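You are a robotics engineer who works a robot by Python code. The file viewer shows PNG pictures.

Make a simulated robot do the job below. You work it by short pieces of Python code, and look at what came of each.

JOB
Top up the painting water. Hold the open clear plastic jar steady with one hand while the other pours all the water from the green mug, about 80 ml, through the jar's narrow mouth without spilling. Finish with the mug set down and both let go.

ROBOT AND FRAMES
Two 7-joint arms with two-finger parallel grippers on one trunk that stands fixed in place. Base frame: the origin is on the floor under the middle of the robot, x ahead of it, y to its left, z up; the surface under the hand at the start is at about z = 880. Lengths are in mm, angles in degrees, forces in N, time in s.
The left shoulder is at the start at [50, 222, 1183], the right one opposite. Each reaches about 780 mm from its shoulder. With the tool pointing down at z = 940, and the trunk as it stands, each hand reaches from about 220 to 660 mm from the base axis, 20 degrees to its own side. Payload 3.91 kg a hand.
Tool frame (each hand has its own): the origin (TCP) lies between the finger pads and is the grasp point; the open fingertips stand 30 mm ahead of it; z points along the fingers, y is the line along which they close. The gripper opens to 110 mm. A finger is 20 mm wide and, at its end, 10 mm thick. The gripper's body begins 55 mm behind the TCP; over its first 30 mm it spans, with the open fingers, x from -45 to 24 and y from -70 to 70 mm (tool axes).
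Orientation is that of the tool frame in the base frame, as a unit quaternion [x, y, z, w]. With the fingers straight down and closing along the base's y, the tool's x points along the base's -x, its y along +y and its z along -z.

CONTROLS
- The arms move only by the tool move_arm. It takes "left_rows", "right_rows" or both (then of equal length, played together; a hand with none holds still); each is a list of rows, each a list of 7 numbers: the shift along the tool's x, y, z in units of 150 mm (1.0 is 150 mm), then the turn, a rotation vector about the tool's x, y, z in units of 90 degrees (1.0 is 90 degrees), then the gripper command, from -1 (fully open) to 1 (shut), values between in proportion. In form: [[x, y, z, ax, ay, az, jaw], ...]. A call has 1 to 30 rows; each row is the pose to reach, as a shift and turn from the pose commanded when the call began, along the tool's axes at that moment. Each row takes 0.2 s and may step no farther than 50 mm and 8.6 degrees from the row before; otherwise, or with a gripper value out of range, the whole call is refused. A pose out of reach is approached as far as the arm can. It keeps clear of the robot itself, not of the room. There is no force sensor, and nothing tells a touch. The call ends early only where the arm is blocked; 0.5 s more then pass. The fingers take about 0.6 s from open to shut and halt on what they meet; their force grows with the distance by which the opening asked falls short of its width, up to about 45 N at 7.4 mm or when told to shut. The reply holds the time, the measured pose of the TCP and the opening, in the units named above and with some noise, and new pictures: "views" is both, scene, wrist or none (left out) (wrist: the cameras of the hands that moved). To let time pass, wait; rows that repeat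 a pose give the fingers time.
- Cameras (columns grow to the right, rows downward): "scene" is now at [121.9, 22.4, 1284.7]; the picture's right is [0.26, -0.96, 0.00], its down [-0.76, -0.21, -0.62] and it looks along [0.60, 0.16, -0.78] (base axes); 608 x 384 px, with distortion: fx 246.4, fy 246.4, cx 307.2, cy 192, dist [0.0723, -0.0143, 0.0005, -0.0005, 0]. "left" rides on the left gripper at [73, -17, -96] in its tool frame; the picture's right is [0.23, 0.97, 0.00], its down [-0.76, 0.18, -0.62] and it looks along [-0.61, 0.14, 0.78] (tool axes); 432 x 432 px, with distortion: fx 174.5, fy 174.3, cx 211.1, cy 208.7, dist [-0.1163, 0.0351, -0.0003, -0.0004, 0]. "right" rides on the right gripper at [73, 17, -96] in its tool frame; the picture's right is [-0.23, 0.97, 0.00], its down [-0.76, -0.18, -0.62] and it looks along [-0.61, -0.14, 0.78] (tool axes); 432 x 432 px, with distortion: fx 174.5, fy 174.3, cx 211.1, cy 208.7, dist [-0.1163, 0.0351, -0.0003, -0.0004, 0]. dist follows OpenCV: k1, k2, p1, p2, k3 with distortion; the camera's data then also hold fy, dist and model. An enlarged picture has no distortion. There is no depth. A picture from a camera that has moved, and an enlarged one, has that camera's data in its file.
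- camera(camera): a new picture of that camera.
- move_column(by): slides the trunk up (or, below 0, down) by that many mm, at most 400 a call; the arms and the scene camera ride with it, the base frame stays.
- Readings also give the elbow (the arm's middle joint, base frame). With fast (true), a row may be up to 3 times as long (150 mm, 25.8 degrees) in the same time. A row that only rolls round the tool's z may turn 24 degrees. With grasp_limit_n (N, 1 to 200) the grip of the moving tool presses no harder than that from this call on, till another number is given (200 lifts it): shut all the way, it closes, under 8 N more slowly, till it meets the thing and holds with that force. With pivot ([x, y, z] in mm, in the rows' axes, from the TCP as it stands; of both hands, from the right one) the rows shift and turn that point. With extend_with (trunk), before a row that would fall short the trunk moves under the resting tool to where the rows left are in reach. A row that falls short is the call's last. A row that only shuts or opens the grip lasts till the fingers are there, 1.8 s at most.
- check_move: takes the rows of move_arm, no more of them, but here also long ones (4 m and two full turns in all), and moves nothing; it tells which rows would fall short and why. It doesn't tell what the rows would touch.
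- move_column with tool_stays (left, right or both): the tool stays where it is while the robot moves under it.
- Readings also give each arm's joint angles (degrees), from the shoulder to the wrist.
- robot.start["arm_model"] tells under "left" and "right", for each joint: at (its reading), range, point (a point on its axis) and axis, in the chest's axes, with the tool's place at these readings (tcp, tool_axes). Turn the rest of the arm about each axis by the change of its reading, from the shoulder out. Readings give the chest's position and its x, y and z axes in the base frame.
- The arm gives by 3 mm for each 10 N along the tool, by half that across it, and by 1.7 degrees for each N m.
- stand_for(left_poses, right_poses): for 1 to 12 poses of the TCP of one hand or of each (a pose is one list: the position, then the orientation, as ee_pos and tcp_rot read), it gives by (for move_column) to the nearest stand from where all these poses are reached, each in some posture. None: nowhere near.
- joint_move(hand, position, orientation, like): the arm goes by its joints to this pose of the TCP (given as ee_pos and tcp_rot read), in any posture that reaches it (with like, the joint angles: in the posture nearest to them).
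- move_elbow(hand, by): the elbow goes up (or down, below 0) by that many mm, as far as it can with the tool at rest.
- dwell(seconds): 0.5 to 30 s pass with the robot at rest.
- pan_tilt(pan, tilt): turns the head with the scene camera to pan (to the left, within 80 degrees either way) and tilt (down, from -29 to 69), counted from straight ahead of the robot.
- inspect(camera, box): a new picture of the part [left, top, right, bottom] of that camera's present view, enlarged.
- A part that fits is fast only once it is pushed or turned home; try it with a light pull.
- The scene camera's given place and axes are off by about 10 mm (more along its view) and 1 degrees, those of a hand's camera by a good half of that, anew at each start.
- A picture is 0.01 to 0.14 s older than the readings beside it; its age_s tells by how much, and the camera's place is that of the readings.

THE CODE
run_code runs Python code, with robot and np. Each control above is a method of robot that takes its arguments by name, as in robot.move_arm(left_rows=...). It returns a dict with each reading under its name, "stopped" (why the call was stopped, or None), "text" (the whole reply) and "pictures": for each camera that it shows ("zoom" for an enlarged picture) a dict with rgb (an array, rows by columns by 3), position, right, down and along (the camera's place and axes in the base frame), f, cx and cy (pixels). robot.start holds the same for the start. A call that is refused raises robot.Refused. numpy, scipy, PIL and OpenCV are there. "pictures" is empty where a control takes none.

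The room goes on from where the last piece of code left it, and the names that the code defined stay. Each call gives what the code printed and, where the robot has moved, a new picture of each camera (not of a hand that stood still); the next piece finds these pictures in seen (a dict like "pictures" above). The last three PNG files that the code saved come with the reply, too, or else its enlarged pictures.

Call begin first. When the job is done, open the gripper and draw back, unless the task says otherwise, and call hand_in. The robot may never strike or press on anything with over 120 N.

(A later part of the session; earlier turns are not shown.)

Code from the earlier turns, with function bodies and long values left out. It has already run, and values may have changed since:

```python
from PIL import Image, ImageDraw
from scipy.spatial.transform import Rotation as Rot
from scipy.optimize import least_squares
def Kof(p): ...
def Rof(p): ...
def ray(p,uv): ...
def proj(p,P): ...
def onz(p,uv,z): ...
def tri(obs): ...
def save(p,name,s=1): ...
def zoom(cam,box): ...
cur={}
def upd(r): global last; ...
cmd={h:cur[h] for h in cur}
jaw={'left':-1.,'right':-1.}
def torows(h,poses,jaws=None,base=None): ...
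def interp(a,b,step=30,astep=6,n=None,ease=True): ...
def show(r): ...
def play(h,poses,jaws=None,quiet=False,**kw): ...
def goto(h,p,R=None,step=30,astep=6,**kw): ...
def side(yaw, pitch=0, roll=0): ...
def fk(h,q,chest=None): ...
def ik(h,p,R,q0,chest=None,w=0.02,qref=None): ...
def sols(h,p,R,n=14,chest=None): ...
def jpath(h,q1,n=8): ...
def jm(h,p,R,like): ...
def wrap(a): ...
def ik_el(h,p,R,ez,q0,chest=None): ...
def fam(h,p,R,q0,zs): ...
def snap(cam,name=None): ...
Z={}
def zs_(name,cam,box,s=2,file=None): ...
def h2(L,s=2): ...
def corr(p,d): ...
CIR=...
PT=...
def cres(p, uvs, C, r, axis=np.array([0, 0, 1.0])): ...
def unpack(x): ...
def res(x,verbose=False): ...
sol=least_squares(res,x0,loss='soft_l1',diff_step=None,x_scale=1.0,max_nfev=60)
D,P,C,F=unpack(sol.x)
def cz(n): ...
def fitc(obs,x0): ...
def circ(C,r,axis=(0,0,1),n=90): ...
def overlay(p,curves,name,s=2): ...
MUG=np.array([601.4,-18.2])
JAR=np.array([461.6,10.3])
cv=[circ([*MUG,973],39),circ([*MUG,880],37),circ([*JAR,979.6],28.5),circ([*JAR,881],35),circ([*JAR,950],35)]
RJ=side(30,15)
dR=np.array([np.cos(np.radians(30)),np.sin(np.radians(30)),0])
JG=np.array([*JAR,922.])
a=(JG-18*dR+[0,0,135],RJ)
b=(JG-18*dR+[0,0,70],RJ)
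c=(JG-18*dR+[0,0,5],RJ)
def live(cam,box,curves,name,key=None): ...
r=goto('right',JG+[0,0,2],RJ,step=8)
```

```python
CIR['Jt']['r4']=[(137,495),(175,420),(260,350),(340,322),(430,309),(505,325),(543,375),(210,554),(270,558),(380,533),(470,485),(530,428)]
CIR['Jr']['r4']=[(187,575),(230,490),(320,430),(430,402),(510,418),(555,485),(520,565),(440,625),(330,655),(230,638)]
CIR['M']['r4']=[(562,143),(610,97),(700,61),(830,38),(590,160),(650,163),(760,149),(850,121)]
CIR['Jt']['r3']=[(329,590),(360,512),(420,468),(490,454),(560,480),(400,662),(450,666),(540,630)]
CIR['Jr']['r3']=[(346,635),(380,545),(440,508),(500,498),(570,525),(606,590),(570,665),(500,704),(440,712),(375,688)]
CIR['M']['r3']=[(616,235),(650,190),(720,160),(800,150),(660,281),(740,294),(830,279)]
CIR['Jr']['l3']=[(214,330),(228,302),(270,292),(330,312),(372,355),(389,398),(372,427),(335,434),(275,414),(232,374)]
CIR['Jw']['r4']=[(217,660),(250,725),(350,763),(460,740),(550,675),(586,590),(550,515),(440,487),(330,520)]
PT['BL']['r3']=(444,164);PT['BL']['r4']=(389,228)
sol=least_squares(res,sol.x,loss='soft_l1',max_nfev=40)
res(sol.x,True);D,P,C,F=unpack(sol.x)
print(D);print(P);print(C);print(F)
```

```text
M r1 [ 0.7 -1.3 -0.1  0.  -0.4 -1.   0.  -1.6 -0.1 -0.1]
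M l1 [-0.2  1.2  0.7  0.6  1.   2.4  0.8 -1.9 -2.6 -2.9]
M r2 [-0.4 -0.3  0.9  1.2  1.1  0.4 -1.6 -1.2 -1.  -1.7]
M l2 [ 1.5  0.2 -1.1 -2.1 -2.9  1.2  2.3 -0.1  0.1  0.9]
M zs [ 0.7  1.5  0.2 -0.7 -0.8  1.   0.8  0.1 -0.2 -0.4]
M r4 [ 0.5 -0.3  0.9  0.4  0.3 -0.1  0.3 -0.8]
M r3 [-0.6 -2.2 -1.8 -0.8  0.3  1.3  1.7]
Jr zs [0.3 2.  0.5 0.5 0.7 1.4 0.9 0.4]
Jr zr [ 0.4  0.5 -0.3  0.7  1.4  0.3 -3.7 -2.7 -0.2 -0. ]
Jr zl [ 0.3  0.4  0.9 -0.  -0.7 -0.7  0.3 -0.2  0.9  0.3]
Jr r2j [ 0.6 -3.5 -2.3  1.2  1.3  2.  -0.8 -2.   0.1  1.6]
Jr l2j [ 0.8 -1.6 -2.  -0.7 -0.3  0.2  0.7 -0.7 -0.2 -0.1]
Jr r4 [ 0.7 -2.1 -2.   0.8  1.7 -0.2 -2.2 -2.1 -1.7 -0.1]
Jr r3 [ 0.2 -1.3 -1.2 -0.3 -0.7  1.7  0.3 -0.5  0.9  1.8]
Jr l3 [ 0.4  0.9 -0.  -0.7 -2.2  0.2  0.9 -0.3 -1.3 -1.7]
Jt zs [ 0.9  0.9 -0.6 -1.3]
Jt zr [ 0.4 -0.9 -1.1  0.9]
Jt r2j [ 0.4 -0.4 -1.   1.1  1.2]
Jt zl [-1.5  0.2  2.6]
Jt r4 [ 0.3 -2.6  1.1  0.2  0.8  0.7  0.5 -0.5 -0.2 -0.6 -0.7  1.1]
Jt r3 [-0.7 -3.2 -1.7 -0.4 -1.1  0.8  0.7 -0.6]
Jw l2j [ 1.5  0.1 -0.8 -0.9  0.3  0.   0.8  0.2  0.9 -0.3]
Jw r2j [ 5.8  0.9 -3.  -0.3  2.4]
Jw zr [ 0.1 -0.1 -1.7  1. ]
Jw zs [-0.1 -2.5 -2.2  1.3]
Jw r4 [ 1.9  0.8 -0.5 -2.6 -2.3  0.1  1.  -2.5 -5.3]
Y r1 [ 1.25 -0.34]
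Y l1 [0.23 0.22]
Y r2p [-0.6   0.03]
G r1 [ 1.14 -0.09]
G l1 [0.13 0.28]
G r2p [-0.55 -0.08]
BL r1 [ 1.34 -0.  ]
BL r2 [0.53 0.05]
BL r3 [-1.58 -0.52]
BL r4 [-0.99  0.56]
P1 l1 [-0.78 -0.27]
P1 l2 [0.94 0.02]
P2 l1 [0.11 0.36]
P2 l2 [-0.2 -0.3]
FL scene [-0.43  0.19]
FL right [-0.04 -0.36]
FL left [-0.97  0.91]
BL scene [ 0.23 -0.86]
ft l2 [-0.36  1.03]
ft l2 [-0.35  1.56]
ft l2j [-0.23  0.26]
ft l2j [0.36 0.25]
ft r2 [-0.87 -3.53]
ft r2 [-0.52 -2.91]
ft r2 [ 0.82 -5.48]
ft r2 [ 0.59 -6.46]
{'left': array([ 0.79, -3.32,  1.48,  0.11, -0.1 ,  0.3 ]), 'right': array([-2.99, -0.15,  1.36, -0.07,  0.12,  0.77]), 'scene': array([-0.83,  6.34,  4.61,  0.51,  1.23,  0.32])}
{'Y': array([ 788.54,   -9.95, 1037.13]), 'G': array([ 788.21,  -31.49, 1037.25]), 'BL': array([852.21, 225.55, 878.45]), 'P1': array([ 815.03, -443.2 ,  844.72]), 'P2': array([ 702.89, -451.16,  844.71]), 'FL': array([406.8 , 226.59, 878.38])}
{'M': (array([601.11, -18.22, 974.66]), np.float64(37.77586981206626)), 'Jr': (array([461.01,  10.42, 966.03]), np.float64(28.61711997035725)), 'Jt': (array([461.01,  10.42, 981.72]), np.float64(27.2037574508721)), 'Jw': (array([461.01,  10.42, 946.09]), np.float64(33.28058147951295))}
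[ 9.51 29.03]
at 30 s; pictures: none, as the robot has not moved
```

```python
JAR=np.array([461.0,10.4]);JT=981.7;MUG=np.array([601.1,-18.2]);MT=974.7;ZT=878
def jw(w): return 1-2*w/110
r=play('right',[cmd['right']]*3,[jw(100),jw(90),jw(82)],grasp_limit_n=8)
r=play('right',[cmd['right']]*6,[jw(78),jw(75),jw(72),jw(69),jw(66),jw(62)],grasp_limit_n=8)
r=play('right',[cmd['right']]*2,1.0,grasp_limit_n=8); show(r)
cv=[circ([*MUG,MT],37.8),circ([*JAR,JT],27.2),circ([*JAR,966],28.6),circ([*JAR,946],33.3)]
live('right',[100,20,340,260],cv,'a','r5')
```

```text
right err 1.7 mm 0.31 deg [460.3  10.  925. ] w 83.1 J [63.9, 30.3, -105.4, 112.9, -24.7, -58.2, -80.9] t 32.0
right err 1.6 mm 0.31 deg [460.5   9.8 925.1] w 71.0 J [63.9, 30.3, -105.4, 112.9, -24.7, -58.2, -80.9] t 34.0
right err 1.6 mm 0.31 deg [460.5   9.8 925.1] w 71.0 J [63.9, 30.3, -105.4, 112.9, -24.7, -58.2, -80.9] t 34.6
left [544.9, 165.9, 1029.7] [0.635, -0.533, 0.429, 0.358] w 109.9 J [51.7, 42.4, -41.1, 76.4, -61.4, 68.7, -67.4] E [240.2, 410.6, 1056.8]
right [460.5, 9.8, 925.1] [0.767, 0.205, 0.588, -0.155] w 71.0 J [63.9, 30.3, -105.4, 112.9, -24.7, -58.2, -80.9] E [285.6, -357.4, 1060.5]
t 34.6 stopped None chest [-0.9, -0.9, 1184.4]
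at 35 s; pictures: scene, right, a.png
```

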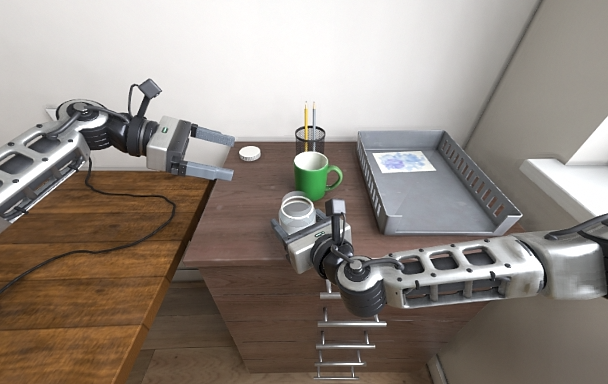

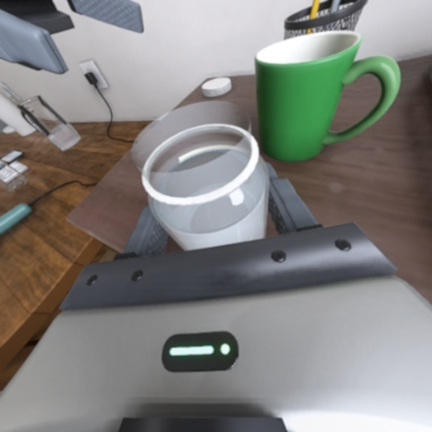

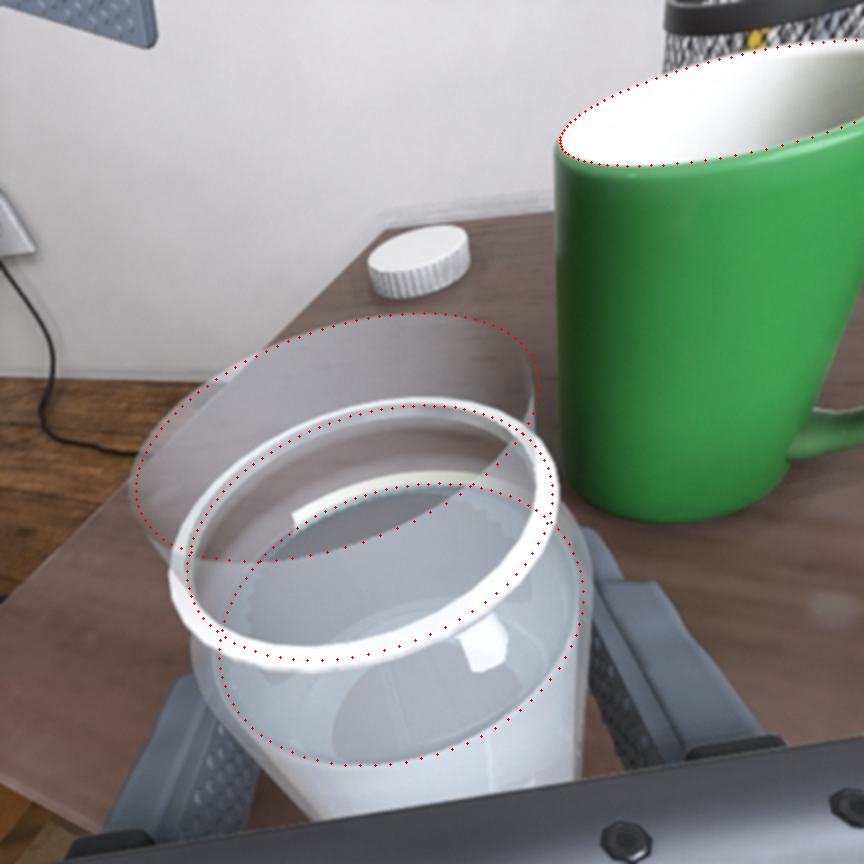

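```python
from scipy.spatial import cKDTree
def boxp(x,y,z,s=3):
    g=np.stack(np.meshgrid(*[np.linspace(a,b,max(2,int(abs(b-a)/s)+1)) for a,b in (x,y,z)],indexing='ij'),-1)
    m=np.zeros(g.shape[:3],bool);m[0]=m[-1]=True;m[:,0]=m[:,-1]=True;m[:,:,0]=m[:,:,-1]=True
    return g[m]
def grip(w,h):
    s=-1 if h=='left' else 1
    f=np.vstack([boxp((-10,10),(k*w/2,k*(w/2+10)),(8,30)) for k in (1,-1)]+[boxp((-12,12),(k*w/2,k*(w/2+16)),(-55,8)) for k in (1,-1)])
    return {'fing':f,'body':boxp((-45,24),(-70,70),(-100,-55),4),'cam':boxp((55,110),(s*17-25,s*17+25),(-140,-85),4),'wrist':boxp((-60,55),(-50,50),(-240,-100),6)}
def cyl(c,prof,n=72):
    return np.vstack([circ([c[0],c[1],z],r,n=n) for z,r in prof])
jarp=cyl(JAR,[(z,36) for z in range(880,958,3)]+[(960,34),(963,32),(966,30.5)]+[(z,28) for z in (969,972,975,978,982)])
penp=cyl([728.8,-19.8],[(z,42) for z in range(880,978,4)])
mugp=cyl(MUG,[(z,39) for z in np.linspace(878,MT,40)])
ha=np.radians(-102.7)
hand=np.vstack([np.array([*(MUG+r*np.array([np.cos(ha),np.sin(ha)])+t*np.array([-np.sin(ha),np.cos(ha)])),z]) for r in np.arange(40,78,3) for z in np.arange(890,967,4) for t in (-6,6)])
rp=np.vstack([cur['right'][0]+cur['right'][1].apply(v) for v in grip(71,'right').values()])
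TJ,TR,TP=cKDTree(jarp),cKDTree(rp),cKDTree(penp)
GY=-77;RM=side(GY,15);MG=np.array([*MUG,928.]);dL=np.array([np.cos(np.radians(GY)),np.sin(np.radians(GY)),0])
def clear(pose,w,G=None):
    parts={k:pose[0]+pose[1].apply(v) for k,v in grip(w,'left').items()}
    if G is not None:
        parts['mug']=pose[0]+pose[1].apply(G[1].inv().apply(mugp-G[0]));parts['handle']=pose[0]+pose[1].apply(G[1].inv().apply(hand-G[0]))
    return ' '.join('%s j%.0f r%.0f p%.0f t%.0f|'%(k,TJ.query(v)[0].min(),TR.query(v)[0].min(),TP.query(v)[0].min(),v[:,2].min()-ZT) for k,v in parts.items())
for s in (90,60,30,0): print(s,clear((MG-s*dL,RM),110))
def pourpose(th,off,h,yaw,G,mug=None,lat=0):
    # G: grasp pose with the mug upright at `mug` ; lip = outer rim point on the pouring side
    mug=np.r_[MUG,MT] if mug is None else mug
    Rz=Rot.from_euler('z',yaw-GY,degrees=True); ax=np.array([np.cos(np.radians(yaw)),np.sin(np.radians(yaw)),0]); u=np.cross(ax,[0,0,1.])
    Rt=Rot.from_rotvec(np.radians(th)*ax)
    lip0=Rz.apply(mug-G[0])+38*u
    L=np.r_[JAR,JT+h]-off*u+lat*ax
    return (L-Rt.apply(lip0),Rt*Rz*G[1])
for yaw in (-77,-65):
  print('yaw',yaw)
  for th,off,h in [(0,60,50),(30,35,38),(50,18,26),(60,12,20),(68,10,16),(80,10,12),(90,10,11),(105,8,11),(115,6,11)]:
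    pp=pourpose(th,off,h,yaw,(MG,RM));print(th,pp[0].round(0),clear(pp,78,(MG,RM)))
```

```text
90 fing j26 r35 p65 t33| body j63 r56 p134 t21| cam j130 r138 p165 t125| wrist j111 r102 p177 t18|
60 fing j23 r23 p41 t33| body j42 r43 p105 t21| cam j114 r131 p139 t125| wrist j88 r81 p149 t18|
30 fing j23 r16 p24 t33| body j27 r41 p78 t21| cam j102 r128 p113 t125| wrist j67 r67 p123 t18|
0 fing j23 r16 p15 t33| body j24 r30 p52 t21| cam j97 r117 p90 t125| wrist j52 r61 p97 t18|
yaw -77
0 [556.  32. 985.] fing j14 r41 p81 t90| body j34 r34 p127 t78| cam j115 r153 p174 t182| wrist j83 r73 p176 t75| mug j23 r26 p99 t57| handle j46 r35 p134 t69|
30 [550.  31. 998.] fing j9 r36 p92 t81| body j24 r32 p139 t60| cam j95 r110 p215 t181| wrist j73 r75 p186 t67| mug j24 r45 p87 t57| handle j48 r49 p120 t68|
50 [ 537.   28. 1007.] fing j5 r36 p118 t78| body j19 r31 p161 t56| cam j79 r74 p245 t171| wrist j65 r72 p198 t70| mug j12 r50 p95 t67| handle j36 r54 p121 t75|
60 [ 531.   26. 1011.] fing j4 r39 p133 t79| body j16 r31 p174 t58| cam j72 r64 p258 t164| wrist j62 r69 p208 t74| mug j8 r53 p103 t74| handle j32 r55 p121 t81|
68 [ 527.   26. 1015.] fing j5 r42 p144 t81| body j14 r31 p181 t62| cam j67 r62 p267 t158| wrist j60 r62 p214 t79| mug j7 r57 p108 t83| handle j29 r55 p121 t88|
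80 [ 522.   24. 1023.] fing j11 r46 p150 t88| body j14 r31 p186 t71| cam j62 r53 p273 t150| wrist j58 r57 p219 t90| mug j7 r60 p115 t98| handle j28 r55 p119 t101|
90 [ 516.   23. 1031.] fing j15 r51 p149 t98| body j16 r33 p186 t83| cam j59 r42 p277 t145| wrist j55 r55 p219 t103| mug j10 r54 p121 t114| handle j28 r55 p120 t114|
105 [ 503.   20. 1041.] fing j16 r57 p152 t104| body j20 r37 p184 t83| cam j55 r33 p283 t119| wrist j52 r49 p221 t85| mug j15 r38 p135 t114| handle j28 r55 p130 t117|
115 [ 492.   18. 1047.] fing j17 r61 p158 t108| body j22 r41 p186 t85| cam j54 r19 p287 t101| wrist j50 r46 p226 t75| mug j17 r25 p148 t114| handle j28 r53 p141 t118|
yaw -65
0 [550.  52. 985.] fing j14 r44 p96 t90| body j34 r33 p162 t78| cam j115 r149 p203 t182| wrist j83 r73 p211 t75| mug j23 r34 p112 t57| handle j46 r38 p132 t69|
30 [544.  49. 998.] fing j9 r40 p107 t81| body j24 r27 p176 t60| cam j95 r104 p235 t181| wrist j73 r74 p224 t67| mug j24 r53 p102 t57| handle j48 r52 p118 t68|
50 [ 532.   43. 1007.] fing j5 r40 p128 t78| body j19 r27 p191 t56| cam j79 r65 p260 t171| wrist j65 r70 p233 t70| mug j12 r57 p106 t67| handle j36 r56 p115 t75|
60 [ 526.   41. 1011.] fing j5 r40 p140 t79| body j16 r27 p200 t58| cam j72 r53 p271 t164| wrist j62 r57 p240 t74| mug j8 r59 p110 t74| handle j32 r58 p114 t81|
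68 [ 522.   39. 1015.] fing j5 r42 p149 t81| body j14 r28 p205 t62| cam j67 r50 p278 t158| wrist j60 r49 p244 t79| mug j7 r61 p114 t83| handle j29 r58 p112 t88|
80 [ 518.   37. 1023.] fing j11 r44 p152 t88| body j14 r27 p209 t71| cam j62 r41 p283 t150| wrist j58 r42 p248 t90| mug j7 r62 p119 t98| handle j28 r58 p110 t101|
90 [ 512.   34. 1031.] fing j15 r48 p151 t98| body j16 r29 p209 t83| cam j59 r26 p286 t145| wrist j55 r40 p248 t103| mug j10 r61 p126 t114| handle j28 r58 p113 t114|
105 [ 500.   29. 1041.] fing j16 r54 p154 t104| body j20 r34 p207 t83| cam j55 r13 p292 t119| wrist j52 r39 p250 t85| mug j15 r43 p141 t114| handle j28 r60 p123 t117|
115 [ 490.   24. 1047.] fing j17 r58 p159 t108| body j22 r38 p208 t85| cam j54 r11 p295 t101| wrist j50 r38 p254 t75| mug j17 r28 p154 t114| handle j28 r61 p134 t118|
at 35 s; pictures: none, as the robot has not moved
```

```python
RM=side(GY,17);MG=np.array([*MUG,922.])
for s in (90,30,0): print(s,clear((MG-s*dL,RM),100))
for th,off,h in [(50,18,26),(60,12,20),(68,10,16),(105,8,11)]:
    pp=pourpose(th,off,h,-80,(MG,RM));print(th,pp[0].round(0),clear(pp,78,(MG,RM)))
a=(MG-105*dL+[0,0,25],RM)
print(robot.check_move(left_rows=torows('left',interp(cmd['left'],a)+interp(a,(MG,RM))))['text'])
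jaw['left']=jw(100)
r=goto('left',*a,step=20); show(r)
cv=[circ([*MUG,MT],37.8),circ([*MUG,882],38),circ([*JAR,JT],27.2),circ([*JAR,966],28.6),circ([*JAR,946],33.3)]
live('left',[110,30,350,270],cv,'a','l4')
```

```text
90 fing j31 r39 p67 t26| body j61 r55 p132 t17| cam j127 r135 p161 t121| wrist j109 r101 p173 t16|
30 fing j28 r21 p28 t26| body j27 r41 p77 t17| cam j101 r125 p110 t121| wrist j66 r67 p120 t16|
0 fing j28 r21 p19 t26| body j24 r29 p51 t17| cam j96 r114 p87 t121| wrist j51 r61 p95 t16|
50 [ 543.   25. 1003.] fing j8 r34 p111 t74| body j18 r33 p151 t54| cam j76 r73 p236 t169| wrist j62 r71 p189 t69| mug j12 r49 p94 t67| handle j36 r54 p121 t75|
60 [ 536.   24. 1008.] fing j7 r37 p126 t76| body j14 r32 p165 t56| cam j69 r63 p250 t162| wrist j58 r69 p199 t73| mug j8 r52 p102 t74| handle j32 r54 p123 t81|
68 [ 533.   23. 1013.] fing j9 r40 p137 t79| body j13 r32 p173 t60| cam j65 r60 p259 t157| wrist j56 r65 p206 t78| mug j7 r56 p108 t83| handle j29 r53 p123 t88|
105 [ 509.   19. 1043.] fing j21 r60 p146 t105| body j21 r40 p176 t84| cam j52 r36 p276 t119| wrist j49 r48 p214 t85| mug j15 r36 p134 t114| handle j28 r52 p133 t117|
every row is in reach
left err 0.6 mm 0.20 deg [578.1  84.  946.9] w 100.2 J [47.5, 27.0, -43.3, 63.0, -63.9, 59.0, -78.0] t 36.7
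left [578.1, 84.0, 946.9] [0.63, -0.499, 0.465, 0.37] w 100.2 J [47.5, 27.0, -43.3, 63.0, -63.9, 59.0, -78.0] E [259.6, 343.5, 1010.9]
right [460.4, 9.8, 925.1] [0.767, 0.205, 0.588, -0.155] w 71.0 J [63.9, 30.3, -105.4, 112.9, -24.7, -58.3, -80.9] E [285.6, -357.4, 1060.5]
t 36.7 stopped None chest [-0.9, -0.9, 1184.4]
at 37 s; pictures: scene, left, a.png
```

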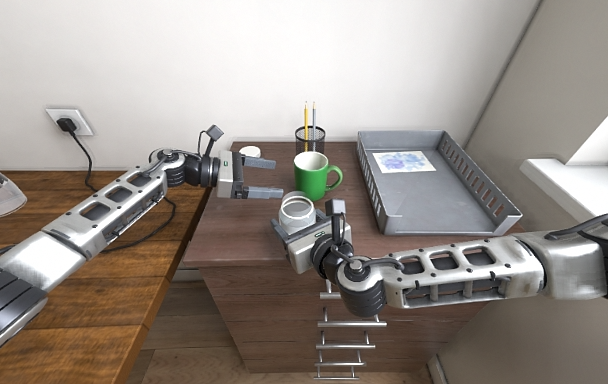

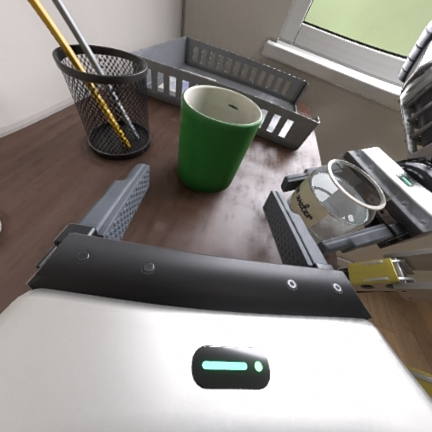

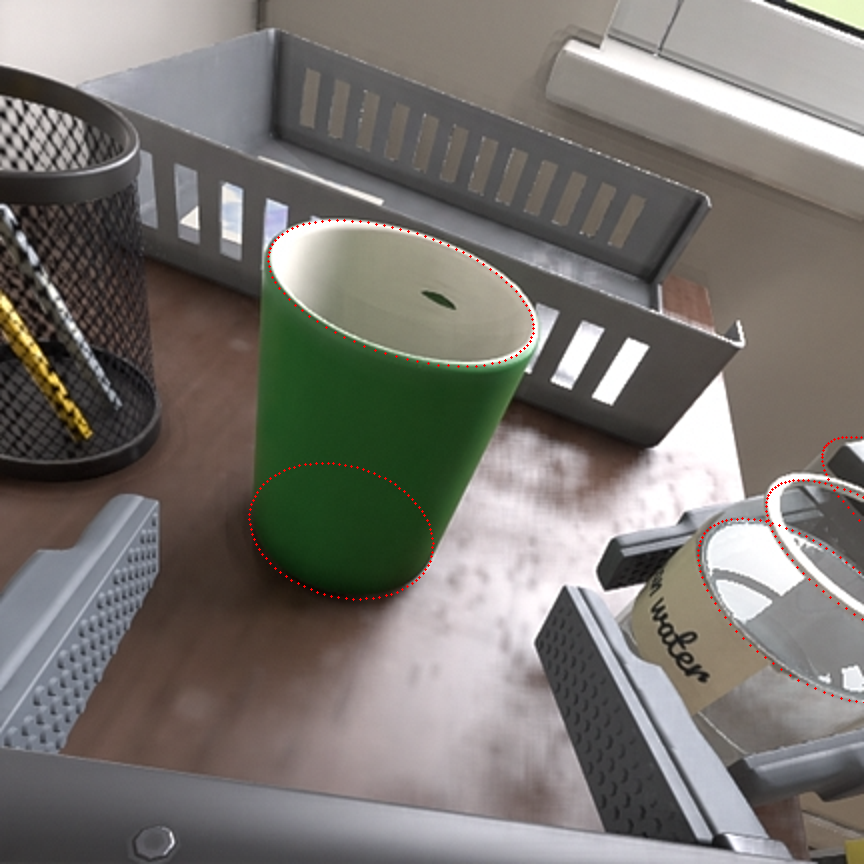

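```python
r=goto('left',MG-60*dL+[0,0,4],RM,step=15)
MG=np.array([*MUG,922.])-2*dL
r=goto('left',MG,RM,step=12); show(r)
live('left',[90,0,370,280],cv,'a','l5')
live('right',[190,0,410,220],cv,'b','r6')
```

```text
left err 1.4 mm 0.13 deg [587.   39.1 926.4] w 100.2 J [48.8, 19.7, -45.2, 56.2, -65.5, 56.4, -80.7] t 38.1
left err 2.4 mm 0.13 deg [602.3 -17.2 923.5] w 100.2 J [52.4, 10.5, -46.9, 46.7, -67.0, 53.8, -82.7] t 39.8
left [602.3, -17.2, 923.5] [0.63, -0.5, 0.465, 0.37] w 100.2 J [52.4, 10.5, -46.9, 46.7, -67.0, 53.8, -82.7] E [293.4, 261.8, 1012.0]
right [460.4, 9.8, 925.1] [0.767, 0.205, 0.588, -0.155] w 71.0 J [63.9, 30.3, -105.4, 112.9, -24.7, -58.3, -81.0] E [285.6, -357.4, 1060.5]
t 39.8 stopped None chest [-0.9, -0.9, 1184.4]
at 40 s; pictures: scene, left, a.png, b.png
```

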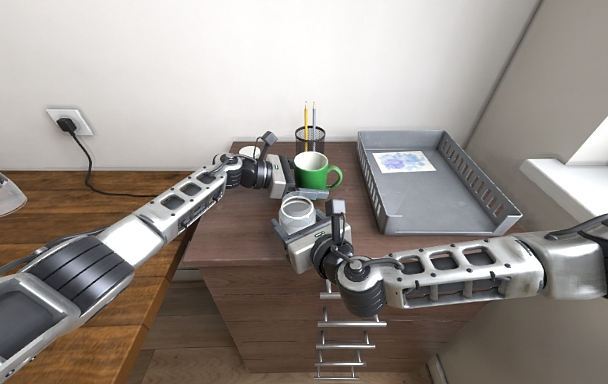

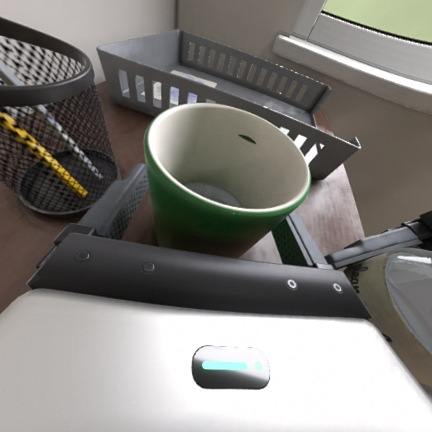

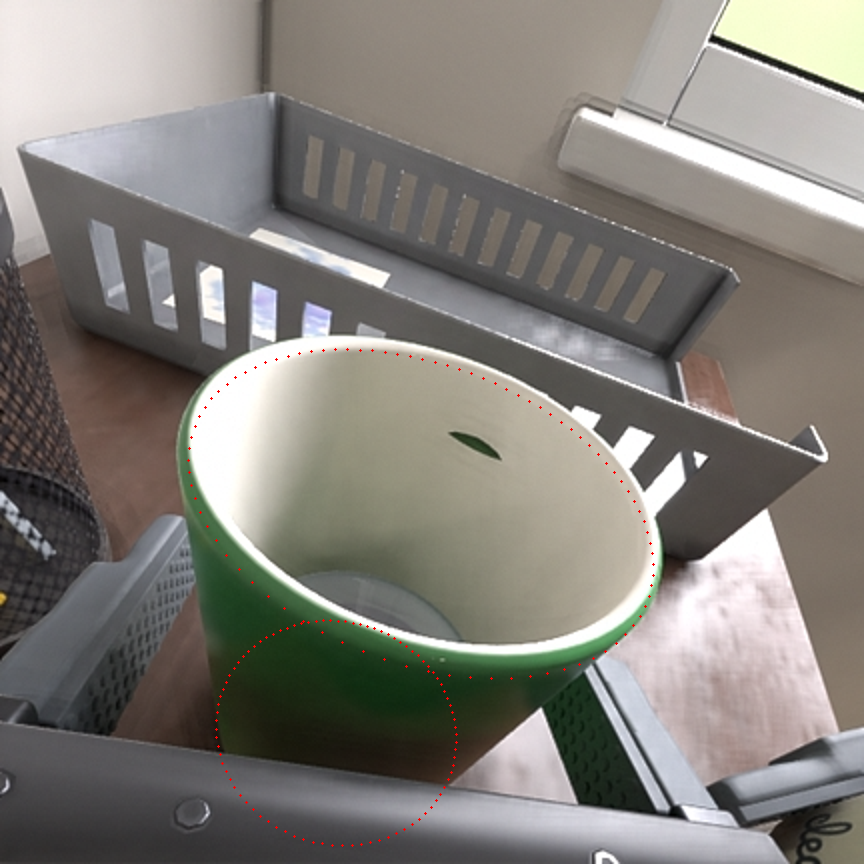

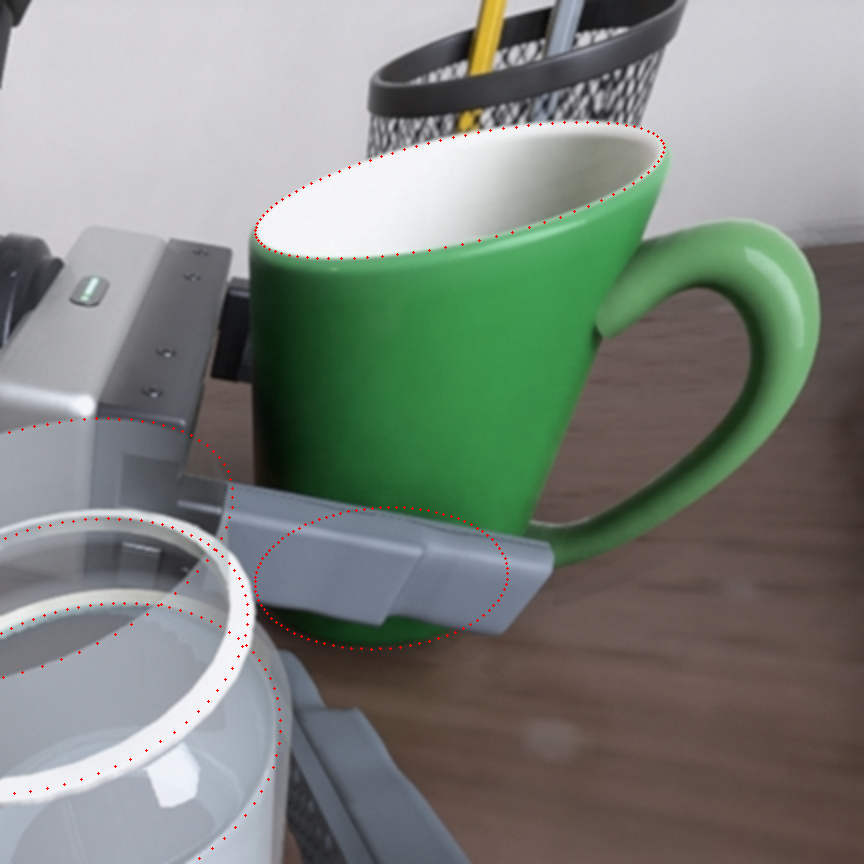

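```python
cL=np.array([-dL[1],dL[0],0])
MG2=MG-1.2*cL
r=play('left',[(MG2,RM)]*3,[jw(95),jw(90),jw(86)])
r=play('left',[(MG2,RM)]*8,[jw(w) for w in (83,81,79,77,75,72,68,60)])
r=play('left',[(MG2,RM)]*2,1.0); show(r)
live('left',[90,0,370,280],cv,'a','l6')
live('right',[190,0,410,220],cv,'b','r7')
```

```text
left err 1.2 mm 0.13 deg [598.6 -17.1 922.6] w 86.1 J [52.0, 10.9, -47.1, 47.8, -67.2, 53.4, -82.1] t 40.7
left err 1.3 mm 0.22 deg [599.7 -15.6 922.9] w 76.0 J [52.3, 10.7, -46.9, 47.0, -66.9, 54.0, -82.5] t 43.1
left err 1.3 mm 0.22 deg [599.7 -15.6 922.9] w 76.0 J [52.3, 10.7, -46.9, 47.1, -66.9, 53.9, -82.5] t 43.6
left [599.7, -15.6, 922.9] [0.63, -0.499, 0.465, 0.371] w 76.0 J [52.3, 10.7, -46.9, 47.1, -66.9, 53.9, -82.5] E [290.9, 262.3, 1015.9]
right [460.4, 9.8, 925.1] [0.767, 0.205, 0.588, -0.155] w 71.0 J [63.9, 30.3, -105.4, 112.9, -24.7, -58.3, -80.9] E [285.6, -357.4, 1060.5]
t 43.6 stopped None chest [-0.9, -0.9, 1184.4]
at 44 s; pictures: scene, left, a.png, b.png
```

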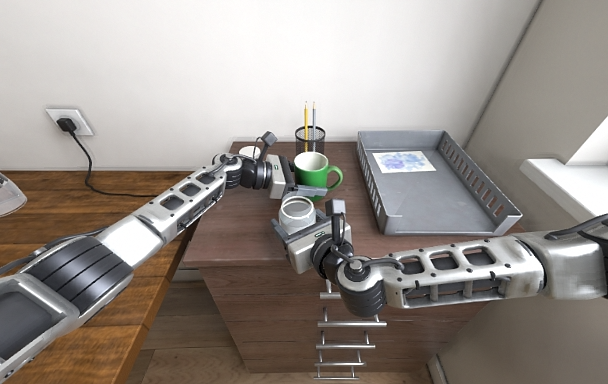

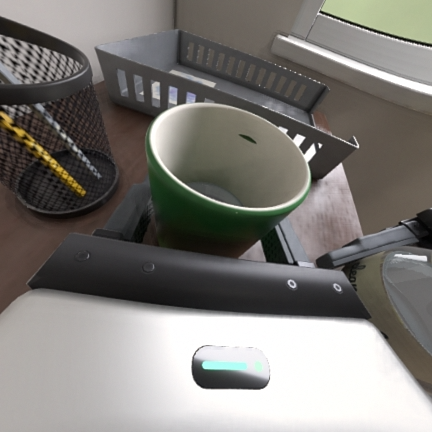

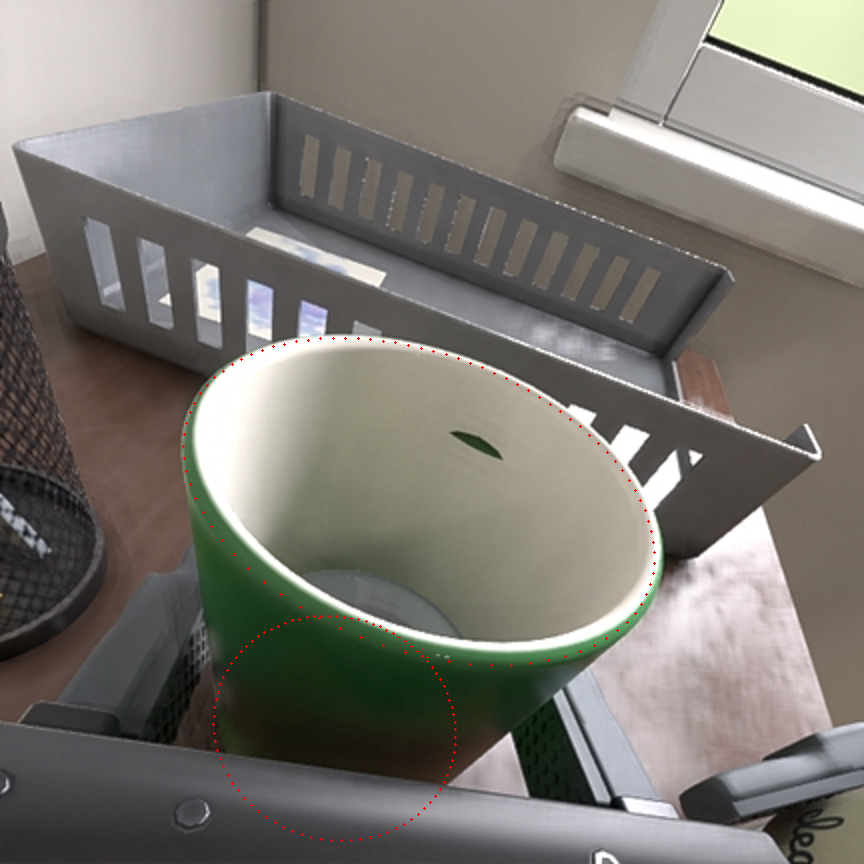

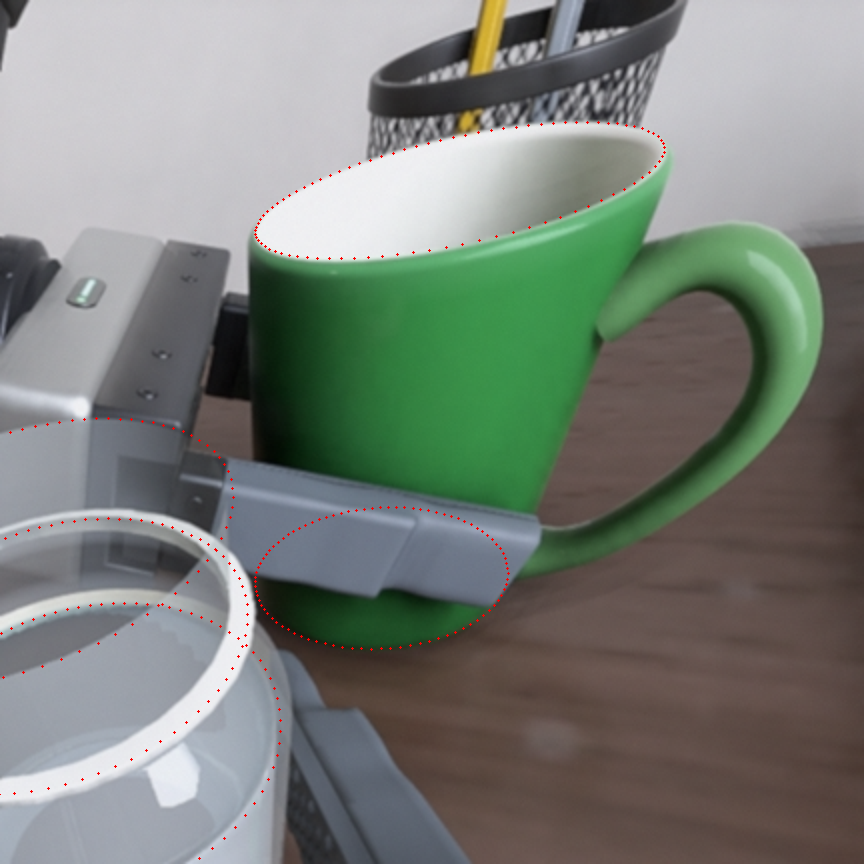

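```python
G=cur['left']; Gcmd=cmd['left']; MUG0=np.array([600.2,-18.3,MT])
mug_t=G[1].inv().apply(MUG0-G[0]); axis_t=G[1].inv().apply([0,0,1.]); print(mug_t,axis_t)
r=goto('left',Gcmd[0]+[0,0,12],RM,step=4)
r=goto('left',Gcmd[0]+[-10,5,65],RM,step=12); show(r)
def mugcv():
    p,R=cur['left'];c=p+R.apply(mug_t);a=R.apply(axis_t)
    return [circ(c,37.8,a),circ(c-93*a,38,a),circ([*JAR,JT],27.2),circ([*JAR,946],33.3)]
live('left',[90,0,370,280],mugcv(),'a','l7')
live('scene',[240,120,380,260],mugcv(),'b','s7')
A=Z['l6']['rgb'].astype(float);B=Z['l7']['rgb'].astype(float)
Image.fromarray(((A+B)/2).astype(np.uint8)).resize((864,864),Image.BICUBIC).save('c.png')
```

```text
[ 50.34   0.3  -12.51] [ 0.96  0.   -0.29]
left err 1.4 mm 0.12 deg [599.9 -16.  935.2] w 76.7 J [52.8, 11.8, -47.4, 49.7, -67.4, 53.5, -80.1] t 44.8
left err 1.8 mm 0.25 deg [588.1 -10.6 987.8] w 76.5 J [54.6, 17.6, -49.3, 62.6, -69.7, 51.5, -67.8] t 46.9
left [588.1, -10.6, 987.8] [0.629, -0.502, 0.464, 0.37] w 76.5 J [54.6, 17.6, -49.3, 62.6, -69.7, 51.5, -67.8] E [293.2, 296.9, 1026.5]
right [460.5, 9.8, 925.1] [0.767, 0.206, 0.587, -0.155] w 71.0 J [63.9, 30.3, -105.4, 112.9, -24.7, -58.3, -81.0] E [285.6, -357.4, 1060.5]
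t 46.9 stopped None chest [-0.6, -0.9, 1184.4]
at 47 s; pictures: scene, left, a.png, b.png, c.png
```

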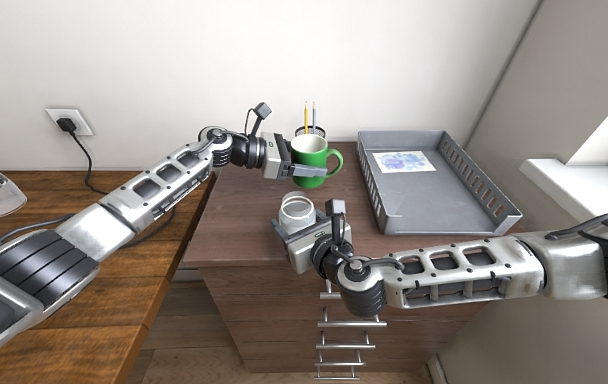

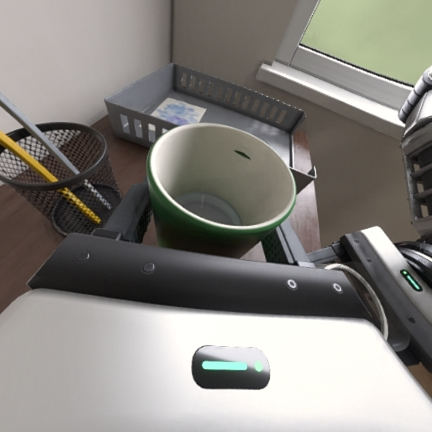

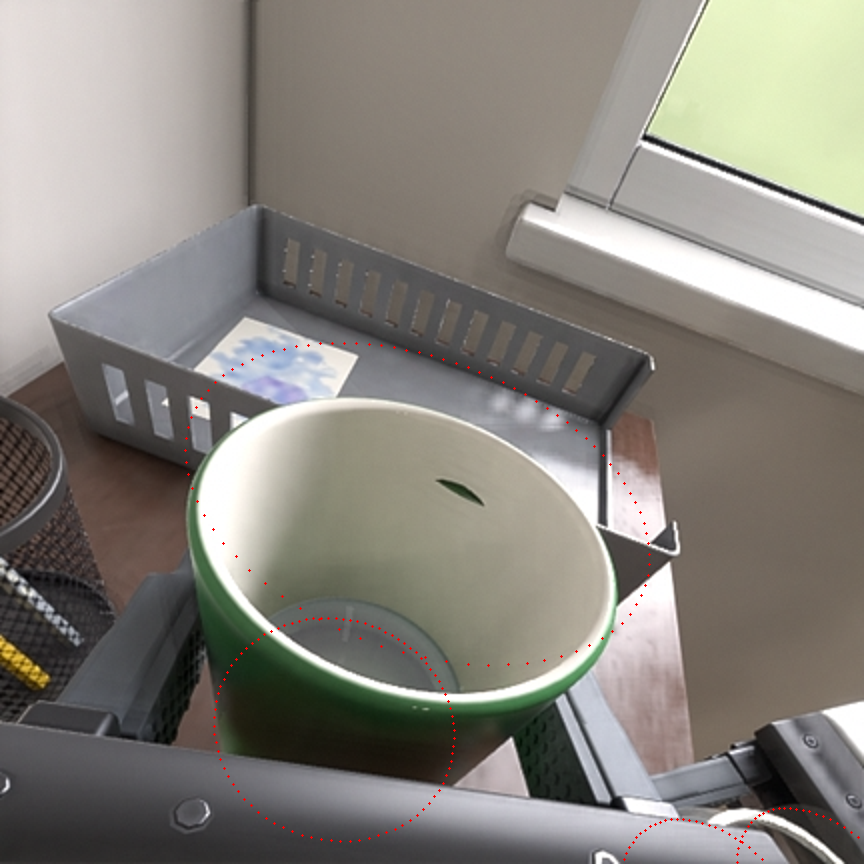

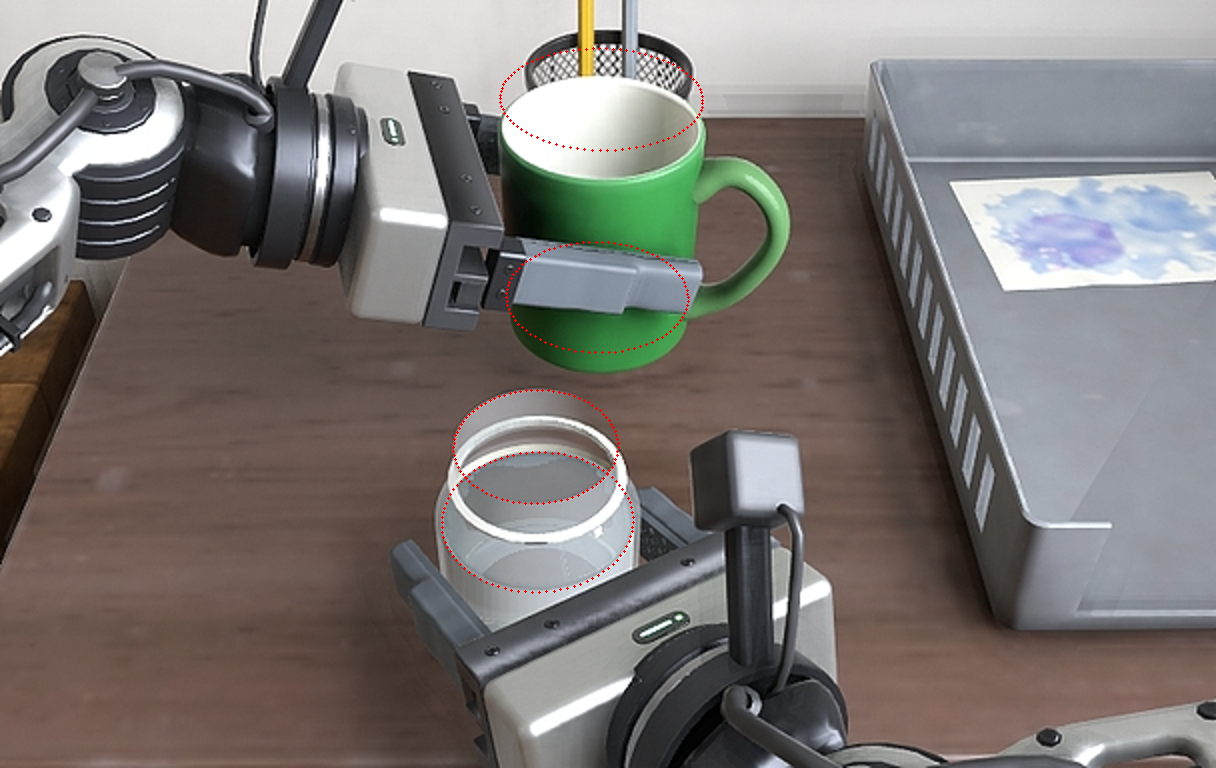

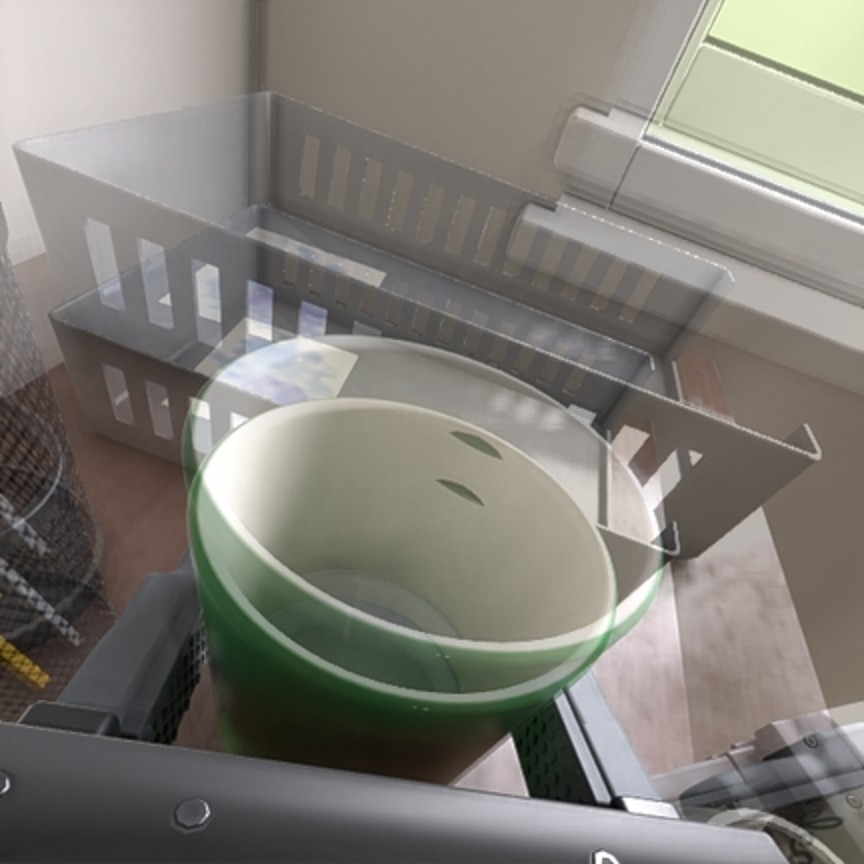

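```python
def fitmug(obs,pose,free_axis=True,r=37.8):
    p,R=pose
    def f(x):
        a=R.apply(Rot.from_rotvec(np.radians([0,x[3],x[4]])).apply(axis_t))
        return np.concatenate([cres(cz(v),h2(u),p+R.apply(x[:3]),r,a) for v,u in obs.items()]+[x[3:]*(0.05 if free_axis else 10)])
    s=least_squares(f,np.r_[mug_t,0,0]); return s.x,np.abs(s.fun).max()
o6={'l6':[(192,440),(215,378),(280,343),(350,336),(450,356),(560,412),(635,482),(659,555),(630,615),(570,645),(500,651),(400,633),(300,585),(225,515)]}
o7={'l7':[(197,505),(215,448),(270,409),(340,397),(430,413),(520,460),(590,522),(616,595),(590,657),(540,690),(460,702),(370,684),(280,635),(220,568)],
    's7':[(503,120),(530,91),(600,75),(670,92),(702,130),(675,165),(605,180),(535,163)]}
print('before',fitmug(o6,Z['l6']['pose'])); x7,e=fitmug(o7,cur['left']); print('after',x7,e,'slip',(mug_t-x7[:3])@axis_t)
slip=float((mug_t-x7[:3])@axis_t)
r=goto('left',Gcmd[0]+[0,0,slip+12],RM,step=12)
r=goto('left',Gcmd[0]+[0,0,slip-2],RM,step=3); show(r)
cv=[circ(MUG0,37.8),circ([*MUG0[:2],882],38),circ([*JAR,JT],27.2),circ([*JAR,946],33.3)]
live('right',[190,0,410,220],cv,'a','r8')
```

```text
before (array([ 51.2 ,   0.26, -11.21,  -1.41,   0.75]), np.float64(0.8996376016479558))
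after [40.24  1.36 -9.15 -1.61  1.2 ] 1.9669159158645835 slip 10.634257380284003
left err 0.9 mm 0.12 deg [599.4 -17.4 944.3] w 76.5 J [53.3, 12.6, -47.9, 51.6, -67.7, 53.1, -77.9] t 48.3
left err 5.1 mm 0.16 deg [598.5 -17.1 935.6] w 76.5 J [52.9, 11.6, -47.5, 49.4, -67.2, 53.4, -80.2] t 49.9
left [598.5, -17.1, 935.6] [0.628, -0.5, 0.466, 0.371] w 76.5 J [52.9, 11.6, -47.5, 49.4, -67.2, 53.4, -80.2] E [294.2, 266.9, 1016.9]
right [460.5, 9.8, 925.1] [0.767, 0.206, 0.588, -0.155] w 71.0 J [63.9, 30.3, -105.4, 112.8, -24.7, -58.2, -80.9] E [285.6, -357.4, 1060.5]
t 49.9 stopped None chest [-1.3, -0.9, 1184.5]
at 50 s; pictures: scene, left, a.png
```

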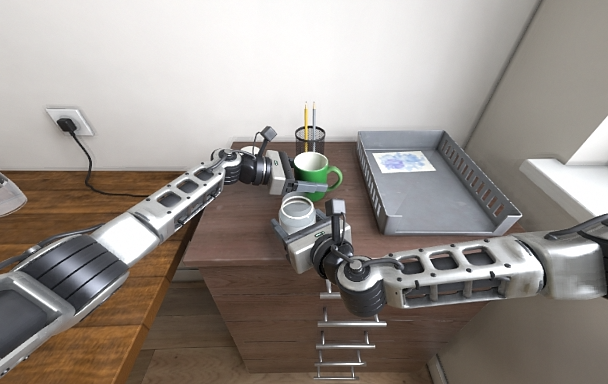

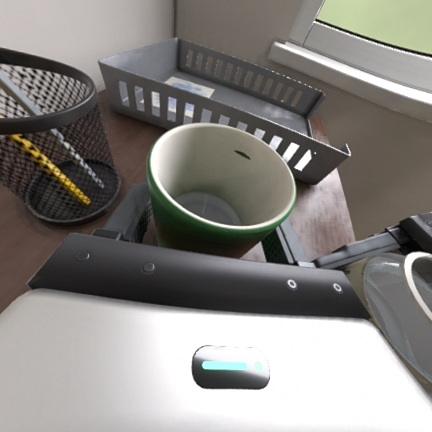

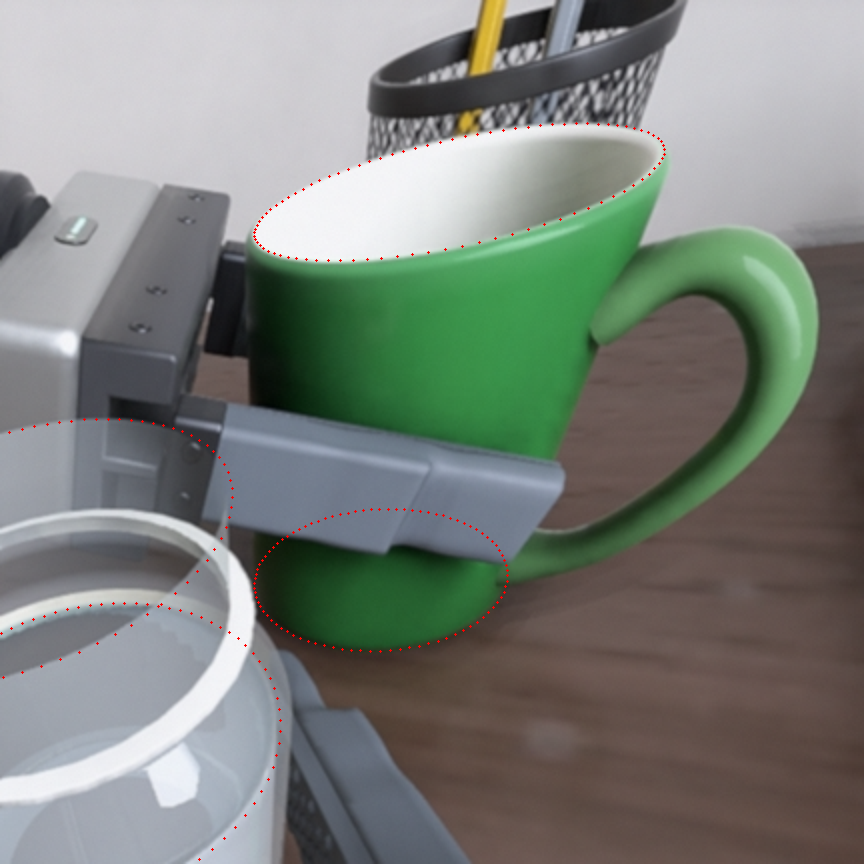

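```python
r=play('left',[(Gcmd[0]+[0,0,11],RM),(Gcmd[0]+[0,0,13],RM)])
r=play('left',[cmd['left']]*2,jw(92))
r=goto('left',Gcmd[0]+[0,0,-0.5],RM,step=5)
r=play('left',[cmd['left']]*3,1.0)
r=upd(robot.dwell(seconds=1.5)); show(r)
live('left',[90,0,370,280],cv,'a','l8')
live('right',[190,0,410,220],cv,'b','r9')
# mug radius from its silhouettes in the right view
p=cz('r8')
for uv in [(247,270),(249,340),(255,560),(657,205),(575,410)]:
    v=ray(p,h2(uv)); o=p['position']; t=((MUG0[:2]-o[:2])@v[:2])/(v[:2]@v[:2]); X=o+t*v
    print(uv,'r %.1f z %.0f'%(np.linalg.norm(X[:2]-MUG0[:2]),X[2]))
```

```text
left err 1.2 mm 0.04 deg [598.4 -16.6 935.6] w 76.5 J [52.8, 11.8, -47.5, 49.7, -67.2, 53.4, -80.0] t 50.6
left err 1.5 mm 0.17 deg [600.1 -16.7 936.4] w 92.5 J [52.9, 11.9, -47.5, 49.9, -67.3, 53.4, -79.9] t 51.3
left err 1.2 mm 0.16 deg [598.7 -15.7 922. ] w 92.5 J [52.1, 10.8, -47.1, 47.3, -66.7, 53.7, -82.8] t 52.4
left err 1.3 mm 0.19 deg [598.7 -15.6 922.1] w 75.8 J [52.1, 10.8, -47.1, 47.3, -66.7, 53.8, -82.7] t 53.4
left [598.7, -15.6, 922.1] [0.629, -0.499, 0.466, 0.371] w 75.8 J [52.1, 10.8, -47.1, 47.3, -66.7, 53.8, -82.7] E [288.9, 264.2, 1015.2]
right [460.4, 9.8, 925.1] [0.767, 0.206, 0.588, -0.155] w 71.0 J [63.9, 30.3, -105.4, 112.9, -24.7, -58.2, -80.9] E [285.6, -357.4, 1060.5]
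t 54.9 stopped None chest [-0.9, -0.9, 1184.4]
(247, 270) r 39.6 z 969
(249, 340) r 39.2 z 955
(255, 560) r 37.8 z 892
(657, 205) r 39.7 z 968
(575, 410) r 38.8 z 932
at 55 s; pictures: scene, left, a.png, b.png
```

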